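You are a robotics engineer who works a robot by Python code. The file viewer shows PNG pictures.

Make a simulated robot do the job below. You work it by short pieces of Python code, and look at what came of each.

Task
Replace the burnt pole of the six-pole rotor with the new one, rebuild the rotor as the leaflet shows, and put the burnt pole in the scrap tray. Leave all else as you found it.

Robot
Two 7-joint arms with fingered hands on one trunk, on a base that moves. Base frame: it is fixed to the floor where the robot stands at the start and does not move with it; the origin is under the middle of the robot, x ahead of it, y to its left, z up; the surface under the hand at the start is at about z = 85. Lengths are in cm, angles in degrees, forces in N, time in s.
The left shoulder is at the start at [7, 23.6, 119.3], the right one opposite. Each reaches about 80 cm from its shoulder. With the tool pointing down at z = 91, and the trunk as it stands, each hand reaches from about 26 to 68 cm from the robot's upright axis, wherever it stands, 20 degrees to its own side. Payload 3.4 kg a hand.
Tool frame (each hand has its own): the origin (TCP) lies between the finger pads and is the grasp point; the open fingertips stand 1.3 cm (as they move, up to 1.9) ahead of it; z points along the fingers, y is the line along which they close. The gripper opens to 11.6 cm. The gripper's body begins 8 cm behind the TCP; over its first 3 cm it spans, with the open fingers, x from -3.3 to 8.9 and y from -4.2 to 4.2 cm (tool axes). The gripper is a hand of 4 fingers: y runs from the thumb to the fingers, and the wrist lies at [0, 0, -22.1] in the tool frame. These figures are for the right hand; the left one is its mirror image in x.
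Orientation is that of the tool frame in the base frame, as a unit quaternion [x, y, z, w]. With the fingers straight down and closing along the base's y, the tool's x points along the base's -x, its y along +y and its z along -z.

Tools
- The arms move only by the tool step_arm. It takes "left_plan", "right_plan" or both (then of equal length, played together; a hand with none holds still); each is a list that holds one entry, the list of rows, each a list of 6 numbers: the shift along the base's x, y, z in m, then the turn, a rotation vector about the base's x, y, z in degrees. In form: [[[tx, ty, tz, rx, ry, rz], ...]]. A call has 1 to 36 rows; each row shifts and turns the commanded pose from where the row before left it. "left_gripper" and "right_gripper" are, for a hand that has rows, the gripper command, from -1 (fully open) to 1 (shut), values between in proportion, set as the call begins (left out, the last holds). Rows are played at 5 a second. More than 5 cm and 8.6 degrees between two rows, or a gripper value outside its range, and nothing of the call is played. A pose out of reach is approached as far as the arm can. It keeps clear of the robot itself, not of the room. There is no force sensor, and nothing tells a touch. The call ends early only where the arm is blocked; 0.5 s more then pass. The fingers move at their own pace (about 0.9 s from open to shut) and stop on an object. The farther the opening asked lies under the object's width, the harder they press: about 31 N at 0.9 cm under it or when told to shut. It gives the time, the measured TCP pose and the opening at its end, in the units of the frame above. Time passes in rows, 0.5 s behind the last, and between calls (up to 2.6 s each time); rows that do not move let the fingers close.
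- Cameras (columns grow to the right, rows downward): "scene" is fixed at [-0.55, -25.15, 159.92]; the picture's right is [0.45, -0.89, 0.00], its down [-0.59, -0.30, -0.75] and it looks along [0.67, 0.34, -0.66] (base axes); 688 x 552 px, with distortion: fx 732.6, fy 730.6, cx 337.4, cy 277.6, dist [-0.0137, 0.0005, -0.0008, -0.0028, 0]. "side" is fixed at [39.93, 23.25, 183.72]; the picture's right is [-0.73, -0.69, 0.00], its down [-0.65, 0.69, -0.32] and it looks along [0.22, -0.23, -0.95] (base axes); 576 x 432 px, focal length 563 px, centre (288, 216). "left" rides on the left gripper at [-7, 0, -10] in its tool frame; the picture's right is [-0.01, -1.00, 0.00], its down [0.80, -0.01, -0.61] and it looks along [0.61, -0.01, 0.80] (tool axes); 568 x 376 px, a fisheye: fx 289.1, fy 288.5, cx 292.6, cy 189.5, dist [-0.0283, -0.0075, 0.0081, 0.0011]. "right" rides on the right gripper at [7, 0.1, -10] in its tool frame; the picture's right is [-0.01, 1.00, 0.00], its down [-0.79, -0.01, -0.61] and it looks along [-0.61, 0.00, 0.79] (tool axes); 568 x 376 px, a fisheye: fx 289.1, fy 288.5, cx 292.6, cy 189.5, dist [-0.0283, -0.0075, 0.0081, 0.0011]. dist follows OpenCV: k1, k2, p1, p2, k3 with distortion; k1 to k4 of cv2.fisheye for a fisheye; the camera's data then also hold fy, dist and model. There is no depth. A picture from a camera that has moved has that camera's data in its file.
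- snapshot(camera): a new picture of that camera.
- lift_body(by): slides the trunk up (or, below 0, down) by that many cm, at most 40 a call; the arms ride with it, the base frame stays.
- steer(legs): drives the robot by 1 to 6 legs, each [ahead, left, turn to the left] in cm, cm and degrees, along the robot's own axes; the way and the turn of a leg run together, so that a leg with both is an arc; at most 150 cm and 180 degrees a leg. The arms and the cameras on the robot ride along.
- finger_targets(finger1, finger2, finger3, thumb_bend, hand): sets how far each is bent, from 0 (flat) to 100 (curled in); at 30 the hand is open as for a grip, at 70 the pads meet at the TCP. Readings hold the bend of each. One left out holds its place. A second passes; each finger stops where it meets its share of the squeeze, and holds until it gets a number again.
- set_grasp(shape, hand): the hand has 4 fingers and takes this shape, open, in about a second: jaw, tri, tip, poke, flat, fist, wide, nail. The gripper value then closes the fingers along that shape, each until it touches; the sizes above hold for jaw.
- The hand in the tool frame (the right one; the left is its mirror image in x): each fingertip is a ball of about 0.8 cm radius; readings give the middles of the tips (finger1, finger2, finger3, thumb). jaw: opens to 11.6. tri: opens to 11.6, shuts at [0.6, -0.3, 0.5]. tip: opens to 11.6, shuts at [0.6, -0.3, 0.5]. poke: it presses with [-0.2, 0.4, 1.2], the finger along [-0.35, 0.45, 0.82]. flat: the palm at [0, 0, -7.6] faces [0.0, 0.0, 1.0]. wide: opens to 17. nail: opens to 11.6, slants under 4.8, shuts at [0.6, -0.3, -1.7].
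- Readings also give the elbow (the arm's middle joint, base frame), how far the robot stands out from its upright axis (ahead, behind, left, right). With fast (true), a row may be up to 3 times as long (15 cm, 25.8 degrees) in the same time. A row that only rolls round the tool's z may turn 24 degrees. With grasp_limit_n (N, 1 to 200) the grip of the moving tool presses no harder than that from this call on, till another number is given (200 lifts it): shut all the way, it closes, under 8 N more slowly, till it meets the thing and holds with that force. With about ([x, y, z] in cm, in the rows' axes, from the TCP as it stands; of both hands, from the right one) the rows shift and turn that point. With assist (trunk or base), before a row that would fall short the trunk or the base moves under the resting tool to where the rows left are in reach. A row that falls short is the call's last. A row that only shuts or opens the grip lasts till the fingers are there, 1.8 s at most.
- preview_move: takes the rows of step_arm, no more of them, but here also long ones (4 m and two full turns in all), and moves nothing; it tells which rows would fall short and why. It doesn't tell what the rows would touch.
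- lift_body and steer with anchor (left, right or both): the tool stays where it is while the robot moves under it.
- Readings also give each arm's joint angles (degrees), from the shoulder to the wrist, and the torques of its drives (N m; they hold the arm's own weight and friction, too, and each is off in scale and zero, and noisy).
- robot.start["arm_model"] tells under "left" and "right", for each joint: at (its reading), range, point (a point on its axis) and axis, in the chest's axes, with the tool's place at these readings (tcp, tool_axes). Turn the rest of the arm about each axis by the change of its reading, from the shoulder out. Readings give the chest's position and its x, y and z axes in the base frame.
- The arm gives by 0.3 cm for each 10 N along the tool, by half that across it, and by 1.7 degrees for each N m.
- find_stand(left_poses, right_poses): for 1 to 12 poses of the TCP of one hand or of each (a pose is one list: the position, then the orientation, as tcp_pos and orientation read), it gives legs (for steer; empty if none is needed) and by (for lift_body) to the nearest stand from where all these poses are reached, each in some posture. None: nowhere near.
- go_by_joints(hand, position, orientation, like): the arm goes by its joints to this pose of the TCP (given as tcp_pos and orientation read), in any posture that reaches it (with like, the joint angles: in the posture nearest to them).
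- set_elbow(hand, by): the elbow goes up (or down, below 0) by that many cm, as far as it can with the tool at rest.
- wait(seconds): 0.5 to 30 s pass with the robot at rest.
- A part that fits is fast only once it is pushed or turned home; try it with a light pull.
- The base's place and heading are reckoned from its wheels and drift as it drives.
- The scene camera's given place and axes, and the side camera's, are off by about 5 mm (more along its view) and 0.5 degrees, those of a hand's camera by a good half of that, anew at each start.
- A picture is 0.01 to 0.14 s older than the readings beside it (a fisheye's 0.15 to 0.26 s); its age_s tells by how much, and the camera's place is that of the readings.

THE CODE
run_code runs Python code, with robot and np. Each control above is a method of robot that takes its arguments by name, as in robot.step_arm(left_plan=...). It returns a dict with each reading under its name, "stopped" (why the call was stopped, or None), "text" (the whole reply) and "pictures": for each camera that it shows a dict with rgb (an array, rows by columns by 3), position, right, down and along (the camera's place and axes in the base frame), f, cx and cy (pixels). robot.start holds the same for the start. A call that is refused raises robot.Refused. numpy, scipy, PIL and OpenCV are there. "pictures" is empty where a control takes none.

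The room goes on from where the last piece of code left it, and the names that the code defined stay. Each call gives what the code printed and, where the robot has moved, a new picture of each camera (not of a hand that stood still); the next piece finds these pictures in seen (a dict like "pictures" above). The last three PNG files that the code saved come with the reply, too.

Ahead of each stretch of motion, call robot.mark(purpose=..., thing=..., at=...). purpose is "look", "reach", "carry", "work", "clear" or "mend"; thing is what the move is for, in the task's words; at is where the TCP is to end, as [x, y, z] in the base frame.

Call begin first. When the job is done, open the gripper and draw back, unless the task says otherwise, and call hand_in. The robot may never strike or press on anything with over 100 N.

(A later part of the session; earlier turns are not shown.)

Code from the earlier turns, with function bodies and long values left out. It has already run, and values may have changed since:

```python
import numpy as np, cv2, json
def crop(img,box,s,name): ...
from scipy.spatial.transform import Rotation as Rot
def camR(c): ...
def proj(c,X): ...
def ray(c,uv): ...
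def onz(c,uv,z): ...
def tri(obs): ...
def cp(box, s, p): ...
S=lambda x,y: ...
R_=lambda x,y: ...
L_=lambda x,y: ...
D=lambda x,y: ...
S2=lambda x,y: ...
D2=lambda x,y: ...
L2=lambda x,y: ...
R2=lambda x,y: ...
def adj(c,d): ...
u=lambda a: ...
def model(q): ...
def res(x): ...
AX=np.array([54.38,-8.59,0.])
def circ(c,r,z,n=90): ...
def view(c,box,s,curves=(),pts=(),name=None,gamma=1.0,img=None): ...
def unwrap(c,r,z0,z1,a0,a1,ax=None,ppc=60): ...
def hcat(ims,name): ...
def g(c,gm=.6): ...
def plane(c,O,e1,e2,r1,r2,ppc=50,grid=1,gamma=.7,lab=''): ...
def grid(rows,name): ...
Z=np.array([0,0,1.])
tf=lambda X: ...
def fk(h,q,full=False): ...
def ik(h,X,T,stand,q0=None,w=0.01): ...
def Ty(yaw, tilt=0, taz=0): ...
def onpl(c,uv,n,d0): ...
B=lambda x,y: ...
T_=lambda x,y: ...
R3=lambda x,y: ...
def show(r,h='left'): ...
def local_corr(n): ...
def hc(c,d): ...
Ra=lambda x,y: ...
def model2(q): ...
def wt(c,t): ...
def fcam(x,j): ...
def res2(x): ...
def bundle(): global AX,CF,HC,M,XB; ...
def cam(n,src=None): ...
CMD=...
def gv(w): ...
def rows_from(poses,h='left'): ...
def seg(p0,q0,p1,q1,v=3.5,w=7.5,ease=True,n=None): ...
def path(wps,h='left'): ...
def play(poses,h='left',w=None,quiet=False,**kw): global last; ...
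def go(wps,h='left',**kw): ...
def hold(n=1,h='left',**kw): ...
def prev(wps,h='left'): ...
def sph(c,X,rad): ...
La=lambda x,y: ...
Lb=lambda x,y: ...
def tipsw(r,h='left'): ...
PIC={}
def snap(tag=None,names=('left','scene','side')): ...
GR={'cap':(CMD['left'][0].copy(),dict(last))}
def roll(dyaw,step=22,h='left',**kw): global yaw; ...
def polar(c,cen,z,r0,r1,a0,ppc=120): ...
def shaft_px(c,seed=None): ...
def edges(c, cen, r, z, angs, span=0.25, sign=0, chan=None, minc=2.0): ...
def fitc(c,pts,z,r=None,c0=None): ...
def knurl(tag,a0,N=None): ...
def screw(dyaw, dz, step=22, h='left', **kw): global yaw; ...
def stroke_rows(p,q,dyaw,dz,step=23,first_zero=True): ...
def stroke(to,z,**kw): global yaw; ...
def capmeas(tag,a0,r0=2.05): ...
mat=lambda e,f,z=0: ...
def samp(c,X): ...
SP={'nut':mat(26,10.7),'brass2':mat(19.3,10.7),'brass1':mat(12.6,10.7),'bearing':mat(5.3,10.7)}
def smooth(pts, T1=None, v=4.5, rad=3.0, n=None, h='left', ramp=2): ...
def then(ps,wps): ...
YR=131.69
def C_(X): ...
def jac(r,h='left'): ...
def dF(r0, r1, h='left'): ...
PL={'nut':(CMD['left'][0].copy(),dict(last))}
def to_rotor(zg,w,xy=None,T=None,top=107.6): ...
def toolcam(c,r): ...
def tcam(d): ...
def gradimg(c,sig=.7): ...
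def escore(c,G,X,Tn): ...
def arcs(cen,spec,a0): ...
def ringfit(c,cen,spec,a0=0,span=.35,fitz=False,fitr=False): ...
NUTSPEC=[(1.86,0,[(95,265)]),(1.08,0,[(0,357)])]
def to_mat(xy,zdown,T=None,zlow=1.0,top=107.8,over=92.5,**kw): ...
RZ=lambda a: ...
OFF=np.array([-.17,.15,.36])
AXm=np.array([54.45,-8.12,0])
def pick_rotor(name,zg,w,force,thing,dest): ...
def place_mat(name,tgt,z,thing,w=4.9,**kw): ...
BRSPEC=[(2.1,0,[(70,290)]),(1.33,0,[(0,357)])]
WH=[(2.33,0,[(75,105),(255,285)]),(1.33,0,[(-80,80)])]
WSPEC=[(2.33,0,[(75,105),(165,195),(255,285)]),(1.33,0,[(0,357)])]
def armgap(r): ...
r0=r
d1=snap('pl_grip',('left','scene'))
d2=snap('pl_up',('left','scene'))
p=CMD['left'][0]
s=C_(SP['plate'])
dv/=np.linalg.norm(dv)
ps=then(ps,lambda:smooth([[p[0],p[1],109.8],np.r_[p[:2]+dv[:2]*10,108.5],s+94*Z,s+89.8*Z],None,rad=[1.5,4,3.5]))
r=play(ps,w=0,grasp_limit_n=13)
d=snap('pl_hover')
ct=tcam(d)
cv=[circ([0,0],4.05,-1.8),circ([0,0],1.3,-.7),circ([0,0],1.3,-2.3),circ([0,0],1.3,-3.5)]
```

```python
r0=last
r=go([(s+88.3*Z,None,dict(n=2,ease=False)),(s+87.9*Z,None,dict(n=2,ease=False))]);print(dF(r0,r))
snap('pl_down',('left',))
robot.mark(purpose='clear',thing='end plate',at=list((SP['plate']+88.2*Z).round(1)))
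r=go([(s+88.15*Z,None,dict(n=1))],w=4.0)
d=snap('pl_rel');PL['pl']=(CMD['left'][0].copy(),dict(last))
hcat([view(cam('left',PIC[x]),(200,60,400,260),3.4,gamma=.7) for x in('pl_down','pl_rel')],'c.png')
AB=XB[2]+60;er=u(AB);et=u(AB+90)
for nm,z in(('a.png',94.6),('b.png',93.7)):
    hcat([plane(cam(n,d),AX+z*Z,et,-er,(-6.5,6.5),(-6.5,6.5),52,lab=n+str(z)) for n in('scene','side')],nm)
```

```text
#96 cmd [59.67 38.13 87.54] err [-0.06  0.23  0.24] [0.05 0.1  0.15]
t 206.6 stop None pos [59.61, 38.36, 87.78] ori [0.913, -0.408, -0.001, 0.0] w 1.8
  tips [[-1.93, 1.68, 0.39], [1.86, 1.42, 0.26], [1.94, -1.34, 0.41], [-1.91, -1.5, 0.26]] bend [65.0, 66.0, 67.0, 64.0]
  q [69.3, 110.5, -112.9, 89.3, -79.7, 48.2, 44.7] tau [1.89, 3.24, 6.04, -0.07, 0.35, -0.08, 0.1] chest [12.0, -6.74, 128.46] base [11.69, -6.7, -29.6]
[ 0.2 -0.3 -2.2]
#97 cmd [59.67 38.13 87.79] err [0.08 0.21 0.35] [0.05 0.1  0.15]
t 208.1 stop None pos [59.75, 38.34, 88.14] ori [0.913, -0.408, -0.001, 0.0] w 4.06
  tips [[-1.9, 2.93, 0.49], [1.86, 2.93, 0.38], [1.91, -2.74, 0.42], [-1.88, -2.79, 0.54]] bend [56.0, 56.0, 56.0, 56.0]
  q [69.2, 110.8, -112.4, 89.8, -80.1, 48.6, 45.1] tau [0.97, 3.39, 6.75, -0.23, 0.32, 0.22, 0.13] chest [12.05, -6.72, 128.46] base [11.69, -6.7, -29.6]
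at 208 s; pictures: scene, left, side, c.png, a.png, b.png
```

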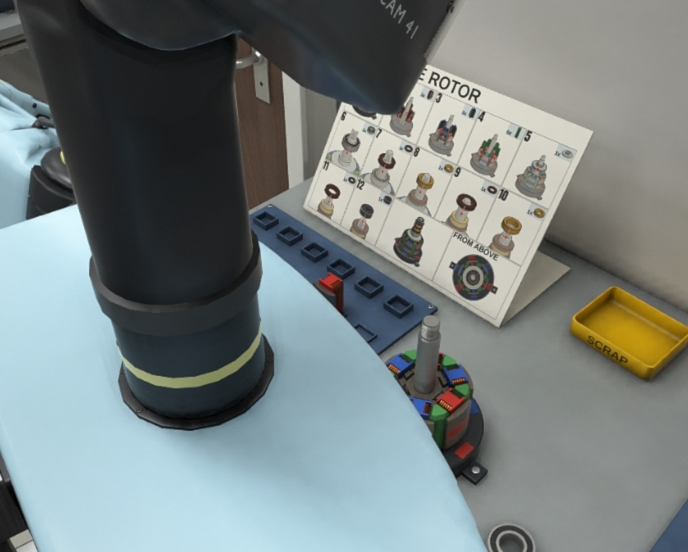

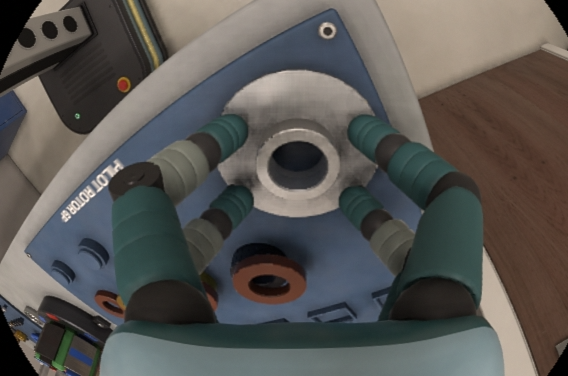

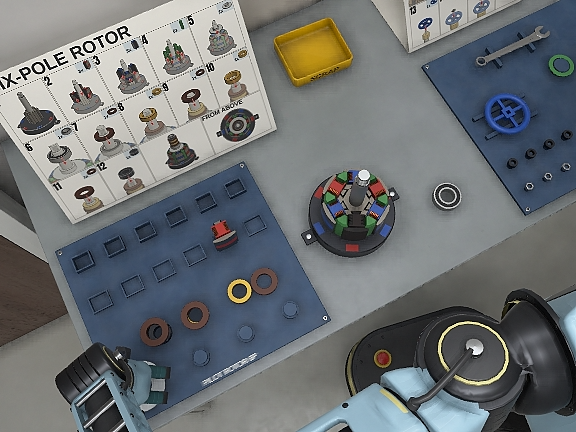

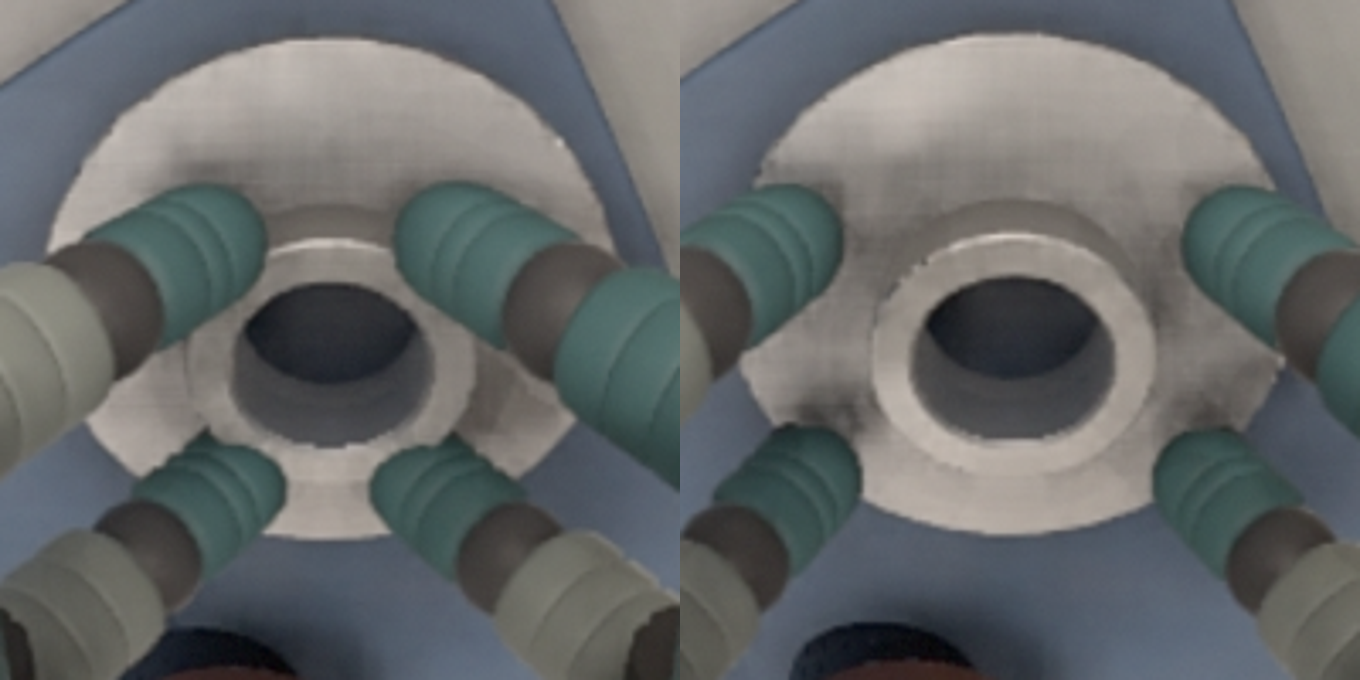

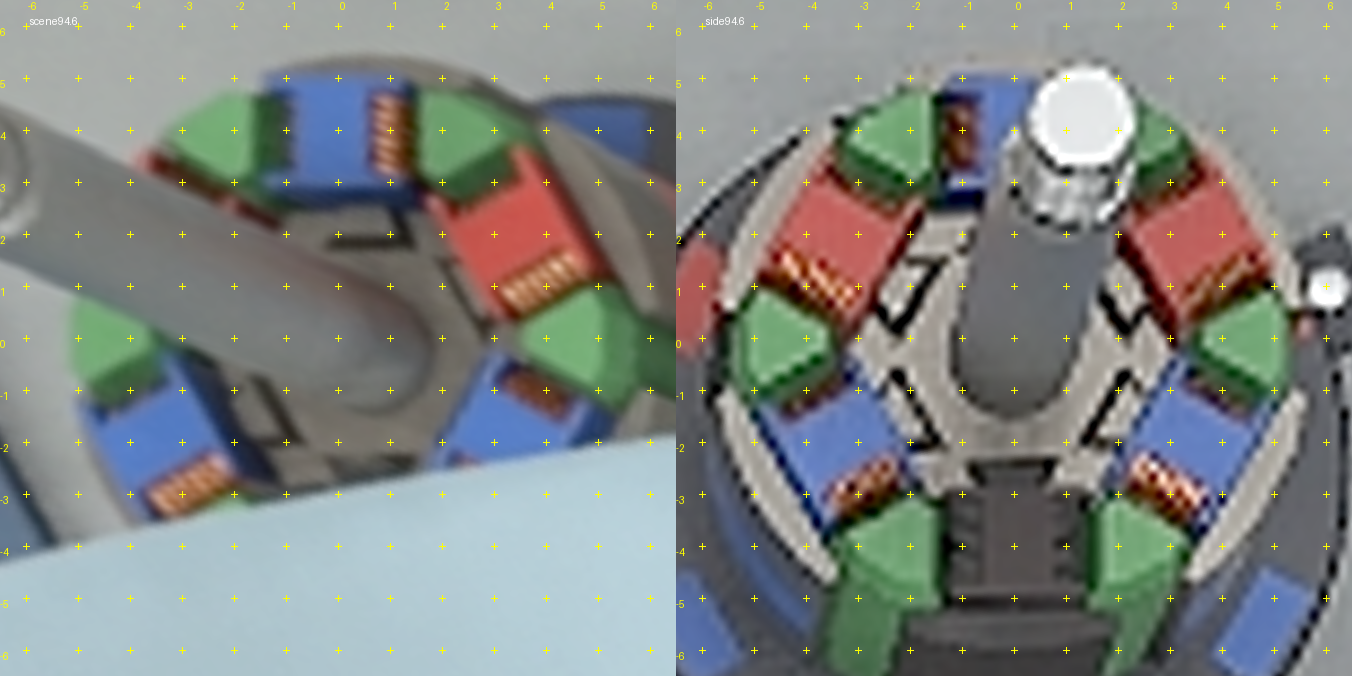

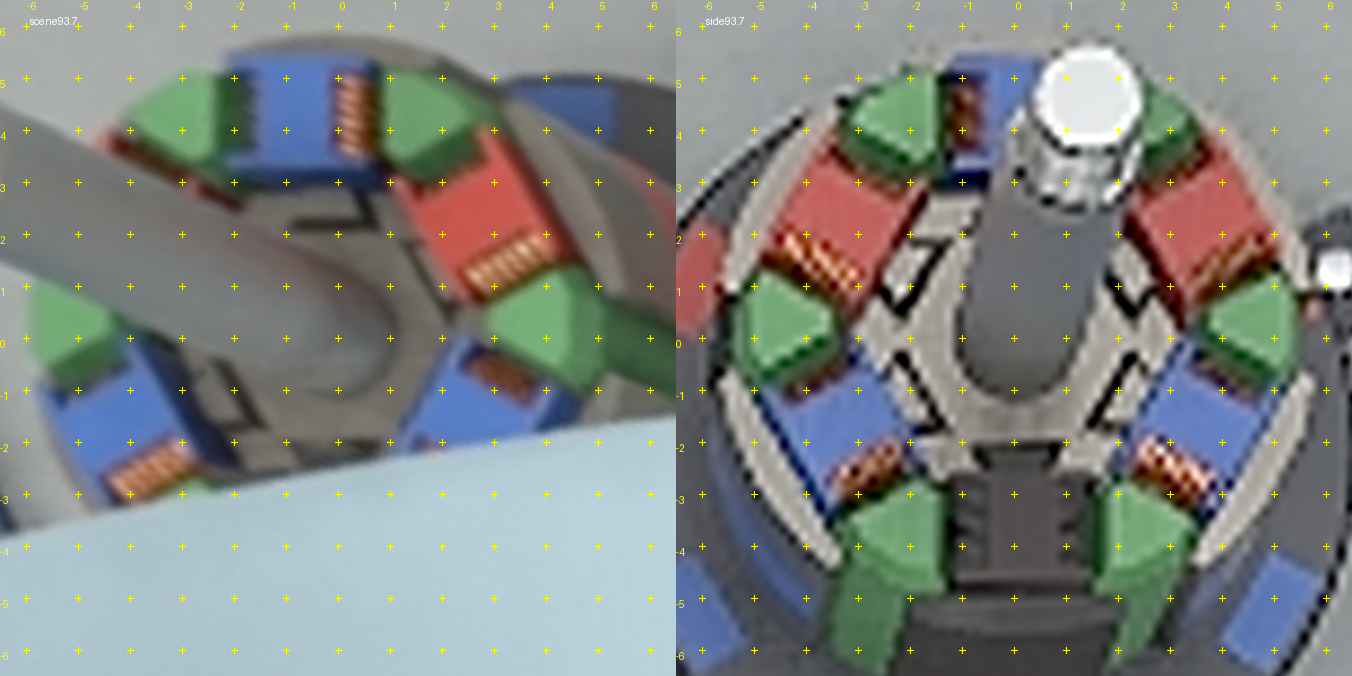

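```python
import inspect
print(CMD['left'][0], CMD['left'][1].as_quat(), OFF)
print({k:(v if k not in('text','pictures') else '...') for k,v in last.items()})
print(sorted(PIC.keys()))
```

```text
[59.67160559 38.12537895 87.79      ] [ 9.12441788e-01 -4.09206530e-01  1.50463277e-35  3.91204520e-35] [-0.17  0.15  0.36]
{'stopped': None, 'text': '...', 'time': 208.1, 'left_tcp_pos': [59.75, 38.34, 88.14], 'left_orientation': [0.913, -0.408, -0.001, 0.0], 'left_gripper_width': 4.06, 'left_shape': 'jaw', 'left_bend': [56.0, 56.0, 56.0, 56.0], 'left_fingertips': [[-1.9, 2.93, 0.49], [1.86, 2.93, 0.38], [1.91, -2.74, 0.42], [-1.88, -2.79, 0.54]], 'left_joint angles': [69.2, 110.8, -112.4, 89.8, -80.1, 48.6, 45.1], 'left_joint torques': [0.97, 3.39, 6.75, -0.23, 0.32, 0.22, 0.13], 'left_elbow': [36.35, 37.04, 130.14], 'right_tcp_pos': [33.45, -41.61, 118.42], 'right_orientation': [0.256, 0.967, 0.001, -0.001], 'right_gripper_width': 11.59, 'right_shape': 'jaw', 'right_bend': [30.0, 30.0, 30.0, 30.0], 'right_fingertips': [[1.87, 6.6, 0.48], [-1.98, 6.62, 0.53], [-1.87, -6.61, 0.53], [1.89, -6.51, 0.47]], 'right_joint angles': [-25.1, 130.6, 43.8, 125.3, 126.4, -78.4, -34.7], 'right_joint torques': [8.28, 3.45, 4.0, -2.77, -0.01, -0.16, 0.02], 'right_elbow': [5.06, -52.72, 145.02], "left joints allow a turn about the tool's z of": [210.0, -130.0], 'trunk travel left (down, up)': [-78.9, 15.1], 'robot x, y, heading': [11.69, -6.7, -29.6], 'stands out': [41.1, 26.3, 69.8, 50.3], 'chest position': [12.05, -6.72, 128.46], 'chest axes': [[0.869, -0.4948, -0.0012], [0.4948, 0.869, -0.0011], [0.0015, 0.0004, 1.0]], 'pictures': '...'}
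['b1_grip', 'b1_over', 'b1_pre', 'b1_up', 'b2_down', 'b2_grip', 'b2_pre', 'b2_rel', 'b2_up', 'b3_down', 'b3_grip', 'b3_pre', 'b3_rel', 'b3_up', 'be_down', 'be_down2', 'be_down3', 'be_grip', 'be_pre', 'be_rel', 'be_up', 'br_g', 'br_p1', 'cap_f', 'cap_grip', 'cap_p2', 'cap_p3', 'cap_p4', 'cap_pull', 'cap_rel', 'cap_t0', 'cap_t1', 'cap_t2', 'cap_t3', 'cap_u0', 'cap_u1', 'cap_v0', 'cap_v1', 'cap_v2', 'cap_v3', 'cap_w1', 'cap_x0', 'cap_x1', 'cap_x2', 'cap_y0', 'cap_y1', 'cap_y2', 'cap_y3', 'cap_z0', 'cap_z1', 'cap_z2', 'cap_z3', 'nut_down', 'nut_over', 'nut_rel', 'nut_rel2', 'nut_touch', 'pl_down', 'pl_grip', 'pl_hover', 'pl_over', 'pl_pre', 'pl_rel', 'pl_up', 's1_down', 's1_grip', 's1_pre', 's1_rel', 's1_up', 's2_down', 's2_grip', 's2_pre', 's2_rel', 's2_up']
at 208 s; pictures: none, as the robot has not moved
```

```python
print(NUTSPEC,BRSPEC,WSPEC,WH)
snap('now0')
from PIL import Image
for n in ['scene','side','left']:
    Image.fromarray(PIC['now0'][n]['rgb']).save(f'/tmp/now_{n}.png')
```

```text
[(1.86, 0, [(95, 265)]), (1.08, 0, [(0, 357)])] [(2.1, 0, [(70, 290)]), (1.33, 0, [(0, 357)])] [(2.33, 0, [(75, 105), (165, 195), (255, 285)]), (1.33, 0, [(0, 357)])] [(2.33, 0, [(75, 105), (255, 285)]), (1.33, 0, [(-80, 80)])]
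at 208 s; pictures: now_scene.png, now_side.png, now_left.png
```

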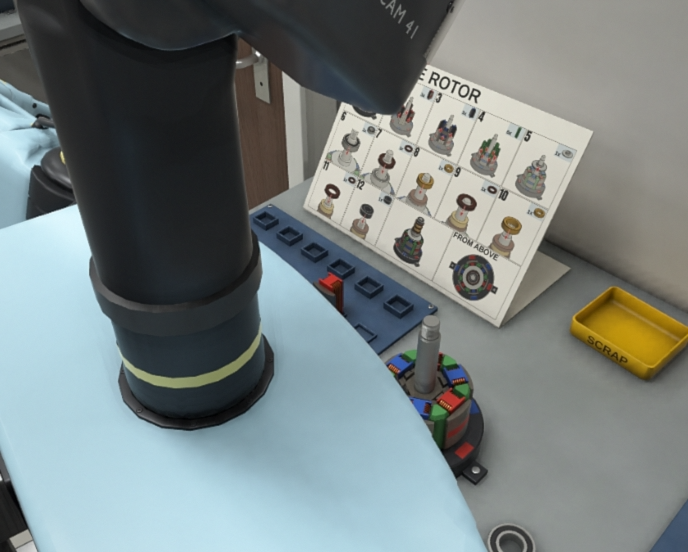

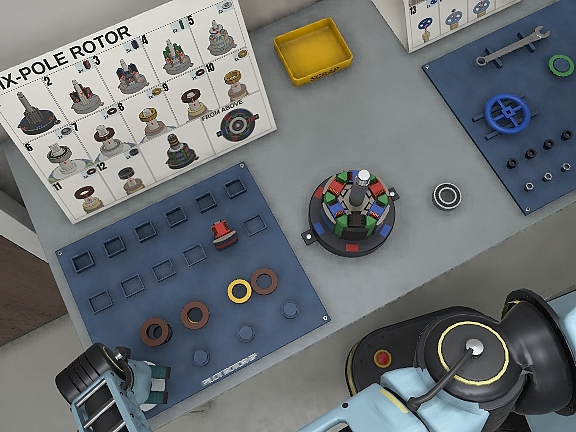

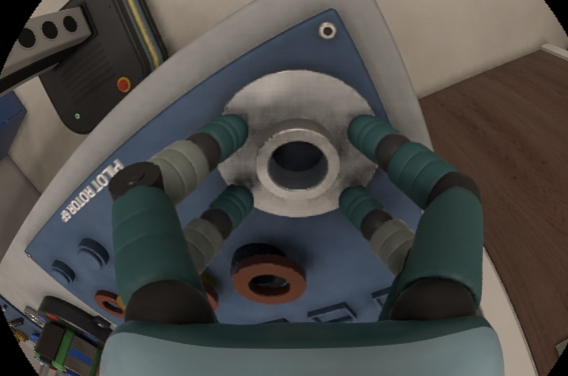

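```python
cs=cam('side',PIC['now0']);cc=cam('scene',PIC['now0'])
hcat([view(cs,(295,155,410,270),7,gamma=.7),view(cs,(195,205,295,315),7,gamma=.7)],'a.png')
hcat([view(cc,(375,305,500,495),5,gamma=.7),view(cc,(300,260,370,330),10,gamma=.7)],'b.png')
view(cc,(300,60,600,330),4.5,gamma=.9,name='c.png')
```

```text
at 208 s; pictures: a.png, b.png, c.png
```

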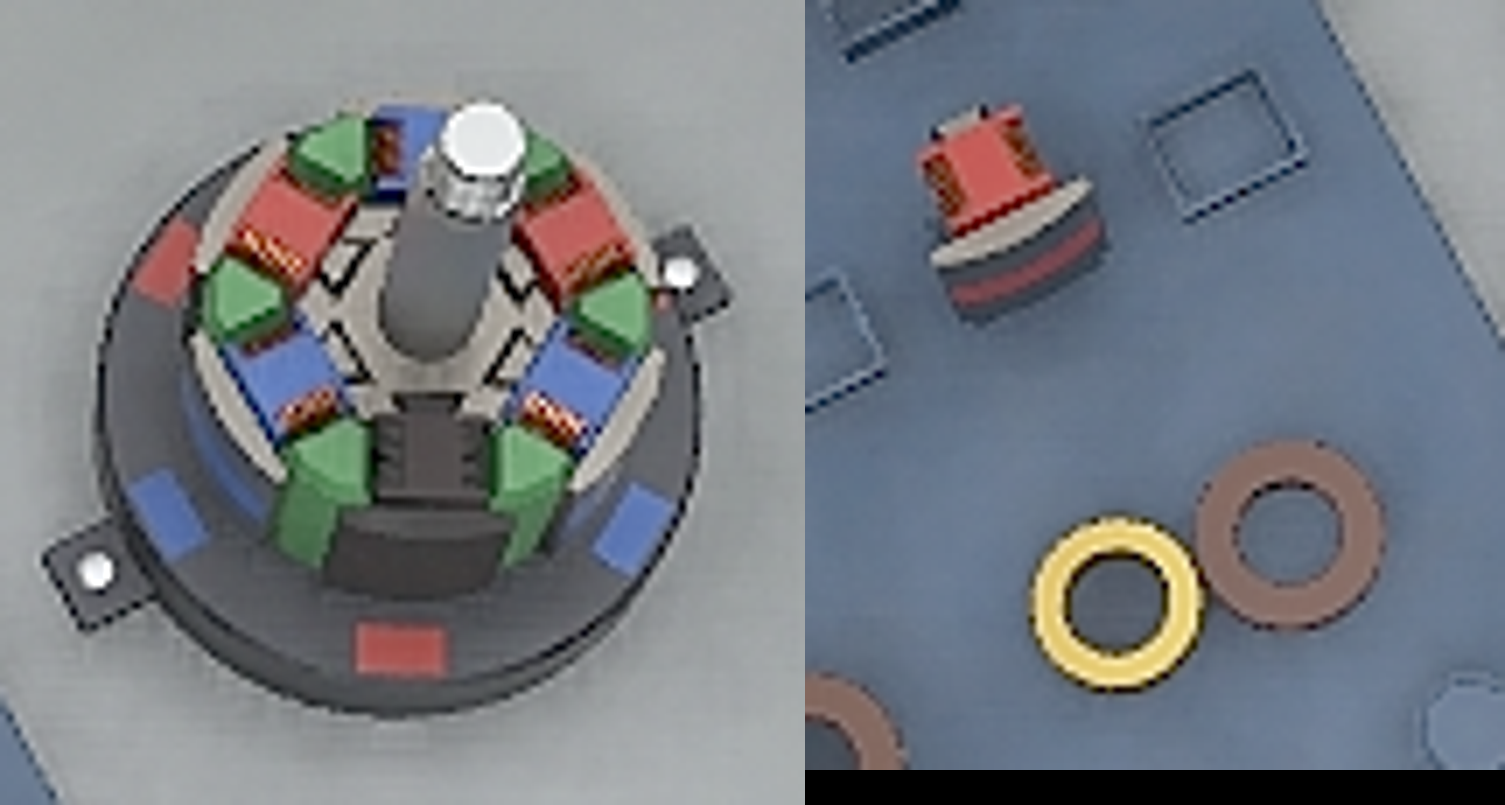

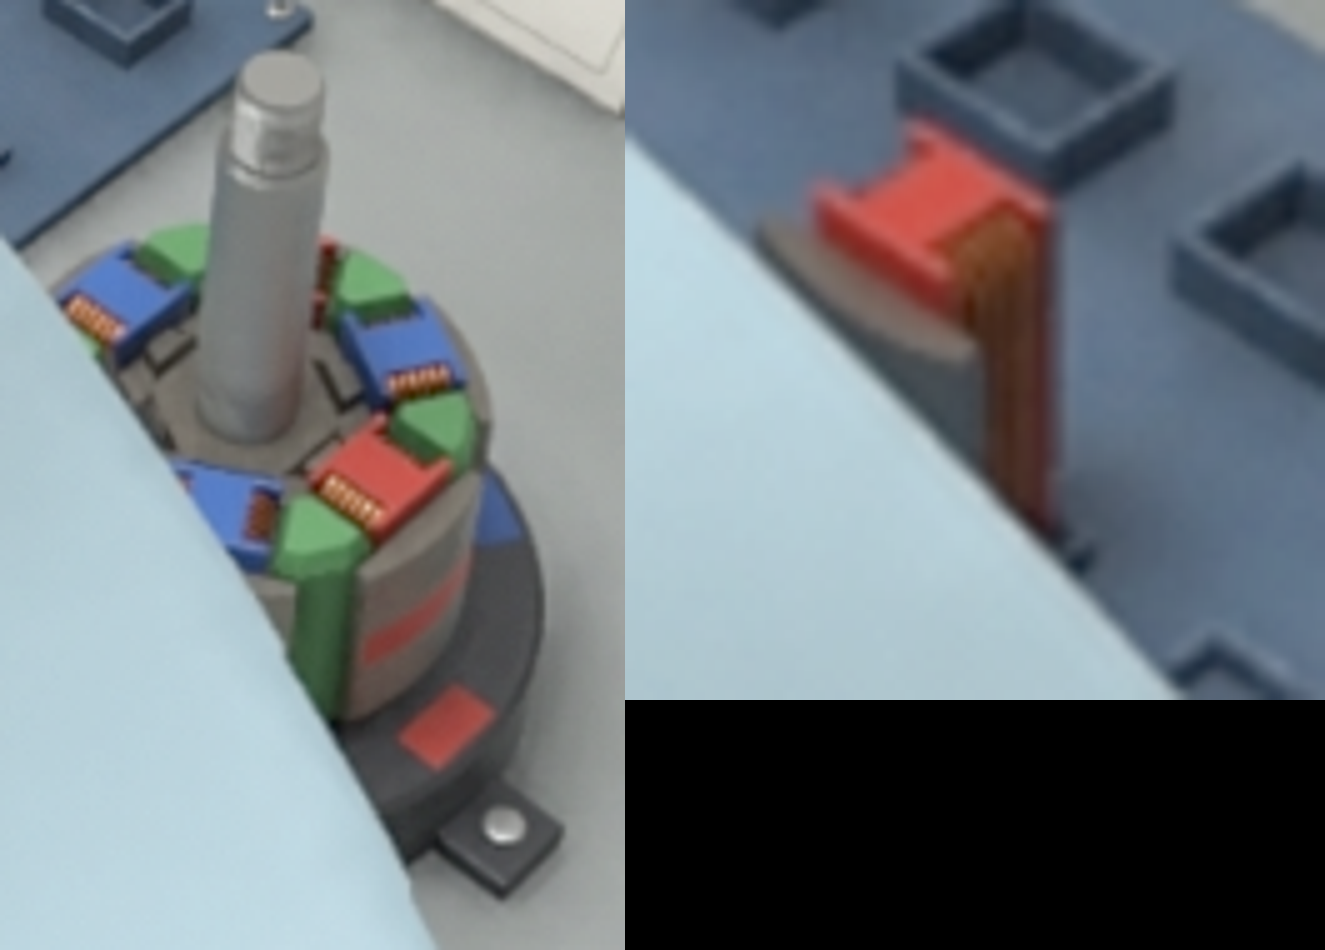

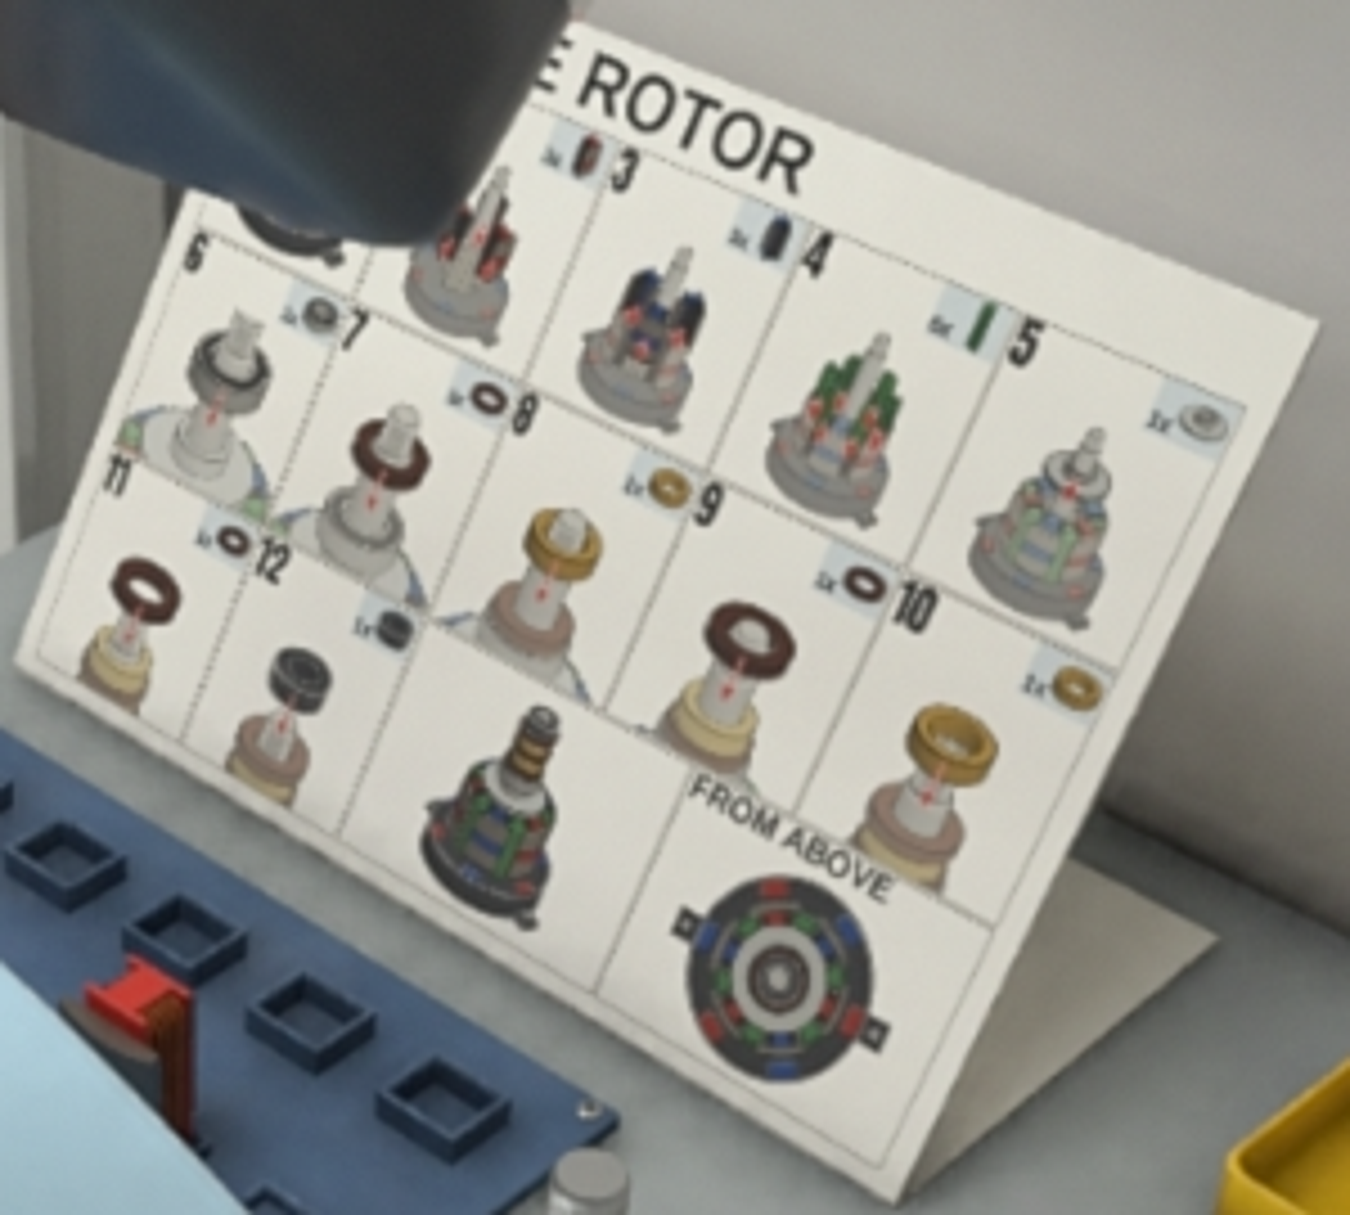

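```python
for t in ['pl_pre','pl_grip','pl_up','pl_over','pl_hover','be_pre','be_up']:
    c=cam('left',PIC[t]);print(t,np.round(c['position'],2))
hcat([view(cam('left',PIC[t]),(190,30,400,270),3.6,gamma=.5) for t in('pl_pre','pl_up')],'a.png')
c=cam('left',PIC['pl_pre'])
O=AXm*[1,1,0]
hcat([plane(c,O+z*Z,et,-er,(-4.5,4.5),(-7,-2),ppc=85,gamma=.5,lab=str(z)) for z in(93.7,94.6)],'b.png')
cs=cam('side',PIC['now0'])
hcat([plane(cs,O+z*Z,et,-er,(-7,7),(-7,7),ppc=55,gamma=.7,lab=str(z)) for z in(93.7,94.6)],'c.png')
print(er,et,AXm)
```

```text
pl_pre [ 49.8   -3.08 107.06]
pl_grip [ 49.77  -3.07 107.08]
pl_up [ 49.84  -3.1  108.  ]
pl_over [ 49.78  -3.02 111.14]
pl_hover [54.76 43.61 99.71]
be_pre [ 49.77  -3.12 108.38]
be_up [ 49.87  -3.18 109.43]
[-0.66503173  0.74681511  0.        ] [-0.74681511 -0.66503173  0.        ] [54.45 -8.12  0.  ]
at 208 s; pictures: a.png, b.png, c.png
```

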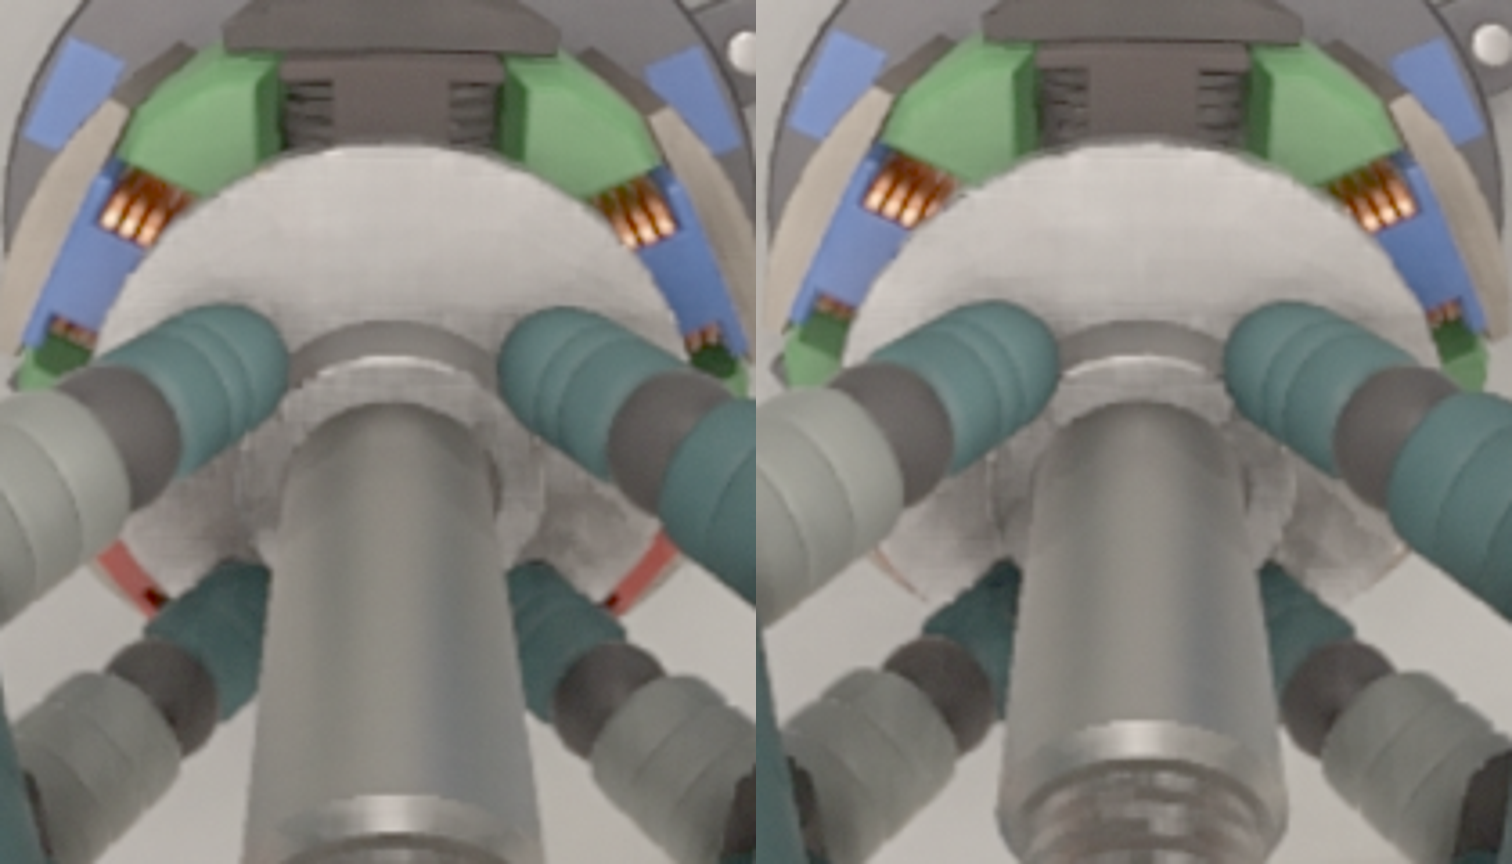

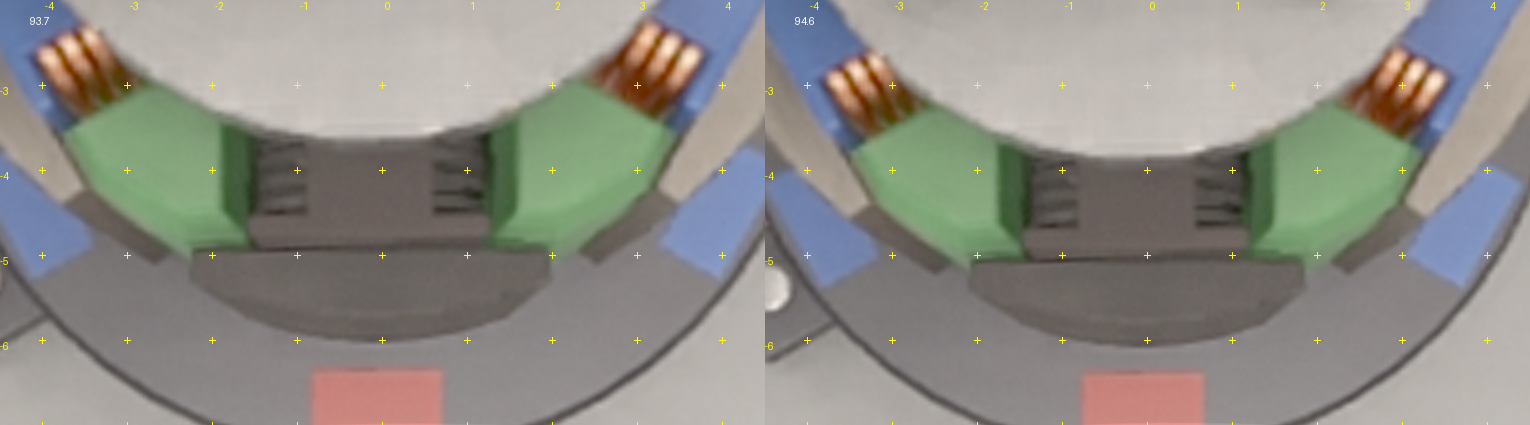

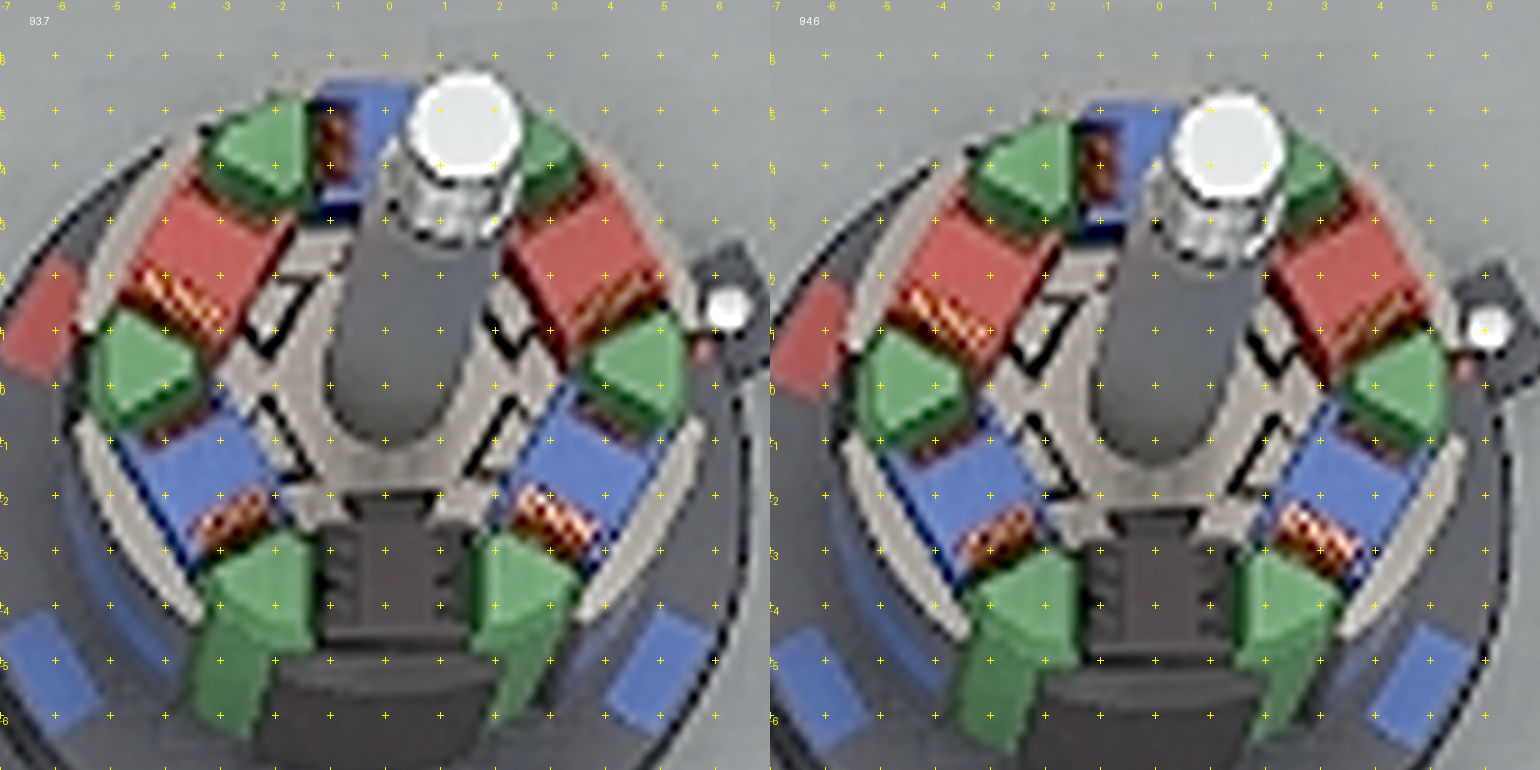

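```python
OFF=np.array([-0.05,0.13,0.43])
def RT(r,t=0,z=0): return AXm*[1,1,0]+r*er+t*et+z*Z
def rt(X): d=np.asarray(X)-AXm*[1,1,0];return np.stack([d@er,d@et,d[...,2]],-1)
tg=RT(7.4,0,93.05)
robot.mark(purpose='reach',thing='burnt pole',at=list(tg.round(1)))
p=CMD['left'][0];h=C_(RT(7.4,0,96.9))
ps=smooth([p+4.5*Z,h+3.0*Z+3*er,h],Ty(YR),rad=[3.5,3])
print(len(ps),np.round([rt(x[0]) for x in ps],1))
r=play(ps,w=5.2,grasp_limit_n=30)
d=snap('bp_hover')
c=cam('left',d)
view(c,(170,60,420,300),4.5,gamma=.55,name='a.png')
hcat([plane(c,RT(0,0,z),et,-er,(-5,5),(-9,-1),ppc=75,gamma=.5,lab=str(z)) for z in(93.7,94.6)],'b.png')
R=Rot.from_quat(r['left_orientation']).as_matrix()
print(rt(np.array(r['left_tcp_pos'])+np.array(r['left_fingertips'])@R.T).round(2))
```

```text
13 [[ 31.1 -34.6  89.2]
 [ 30.5 -33.7  91.8]
 [ 28.4 -30.2  93.2]
 [ 26.2 -26.5  94. ]
 [ 24.  -22.8  94.7]
 [ 21.8 -19.2  95.5]
 [ 19.6 -15.5  96.3]
 [ 17.4 -11.8  97. ]
 [ 15.2  -8.1  97.8]
 [ 13.   -4.4  98.5]
 [ 10.5  -0.9  99. ]
 [  8.3   0.   97.5]
 [  7.3   0.   96.5]]
#98 cmd [49.58 -2.72 96.47] err [ 1.74 14.56  1.  ] [0.05 0.1  0.15]
t 210.5 stop None pos [51.32, 11.84, 97.47] ori [0.913, -0.408, -0.001, 0.0] w 5.19
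  tips [[-1.91, 3.43, 0.49], [1.91, 3.31, 0.38], [1.91, -3.44, 0.44], [-1.86, -3.36, 0.49]] bend [52.0, 53.0, 52.0, 52.0]
  q [64.4, 110.3, -89.5, 144.0, -104.4, 69.3, 107.9] tau [3.5, 2.17, 5.5, 1.65, 0.48, 0.0, 0.13] chest [11.97, -6.82, 128.07] base [11.69, -6.7, -29.6]
[[ 18.89  -7.5   96.99]
 [ 15.07  -7.63  97.09]
 [ 15.09 -14.38  97.02]
 [ 18.86 -14.29  96.98]]
at 211 s; pictures: scene, left, side, a.png, b.png
```

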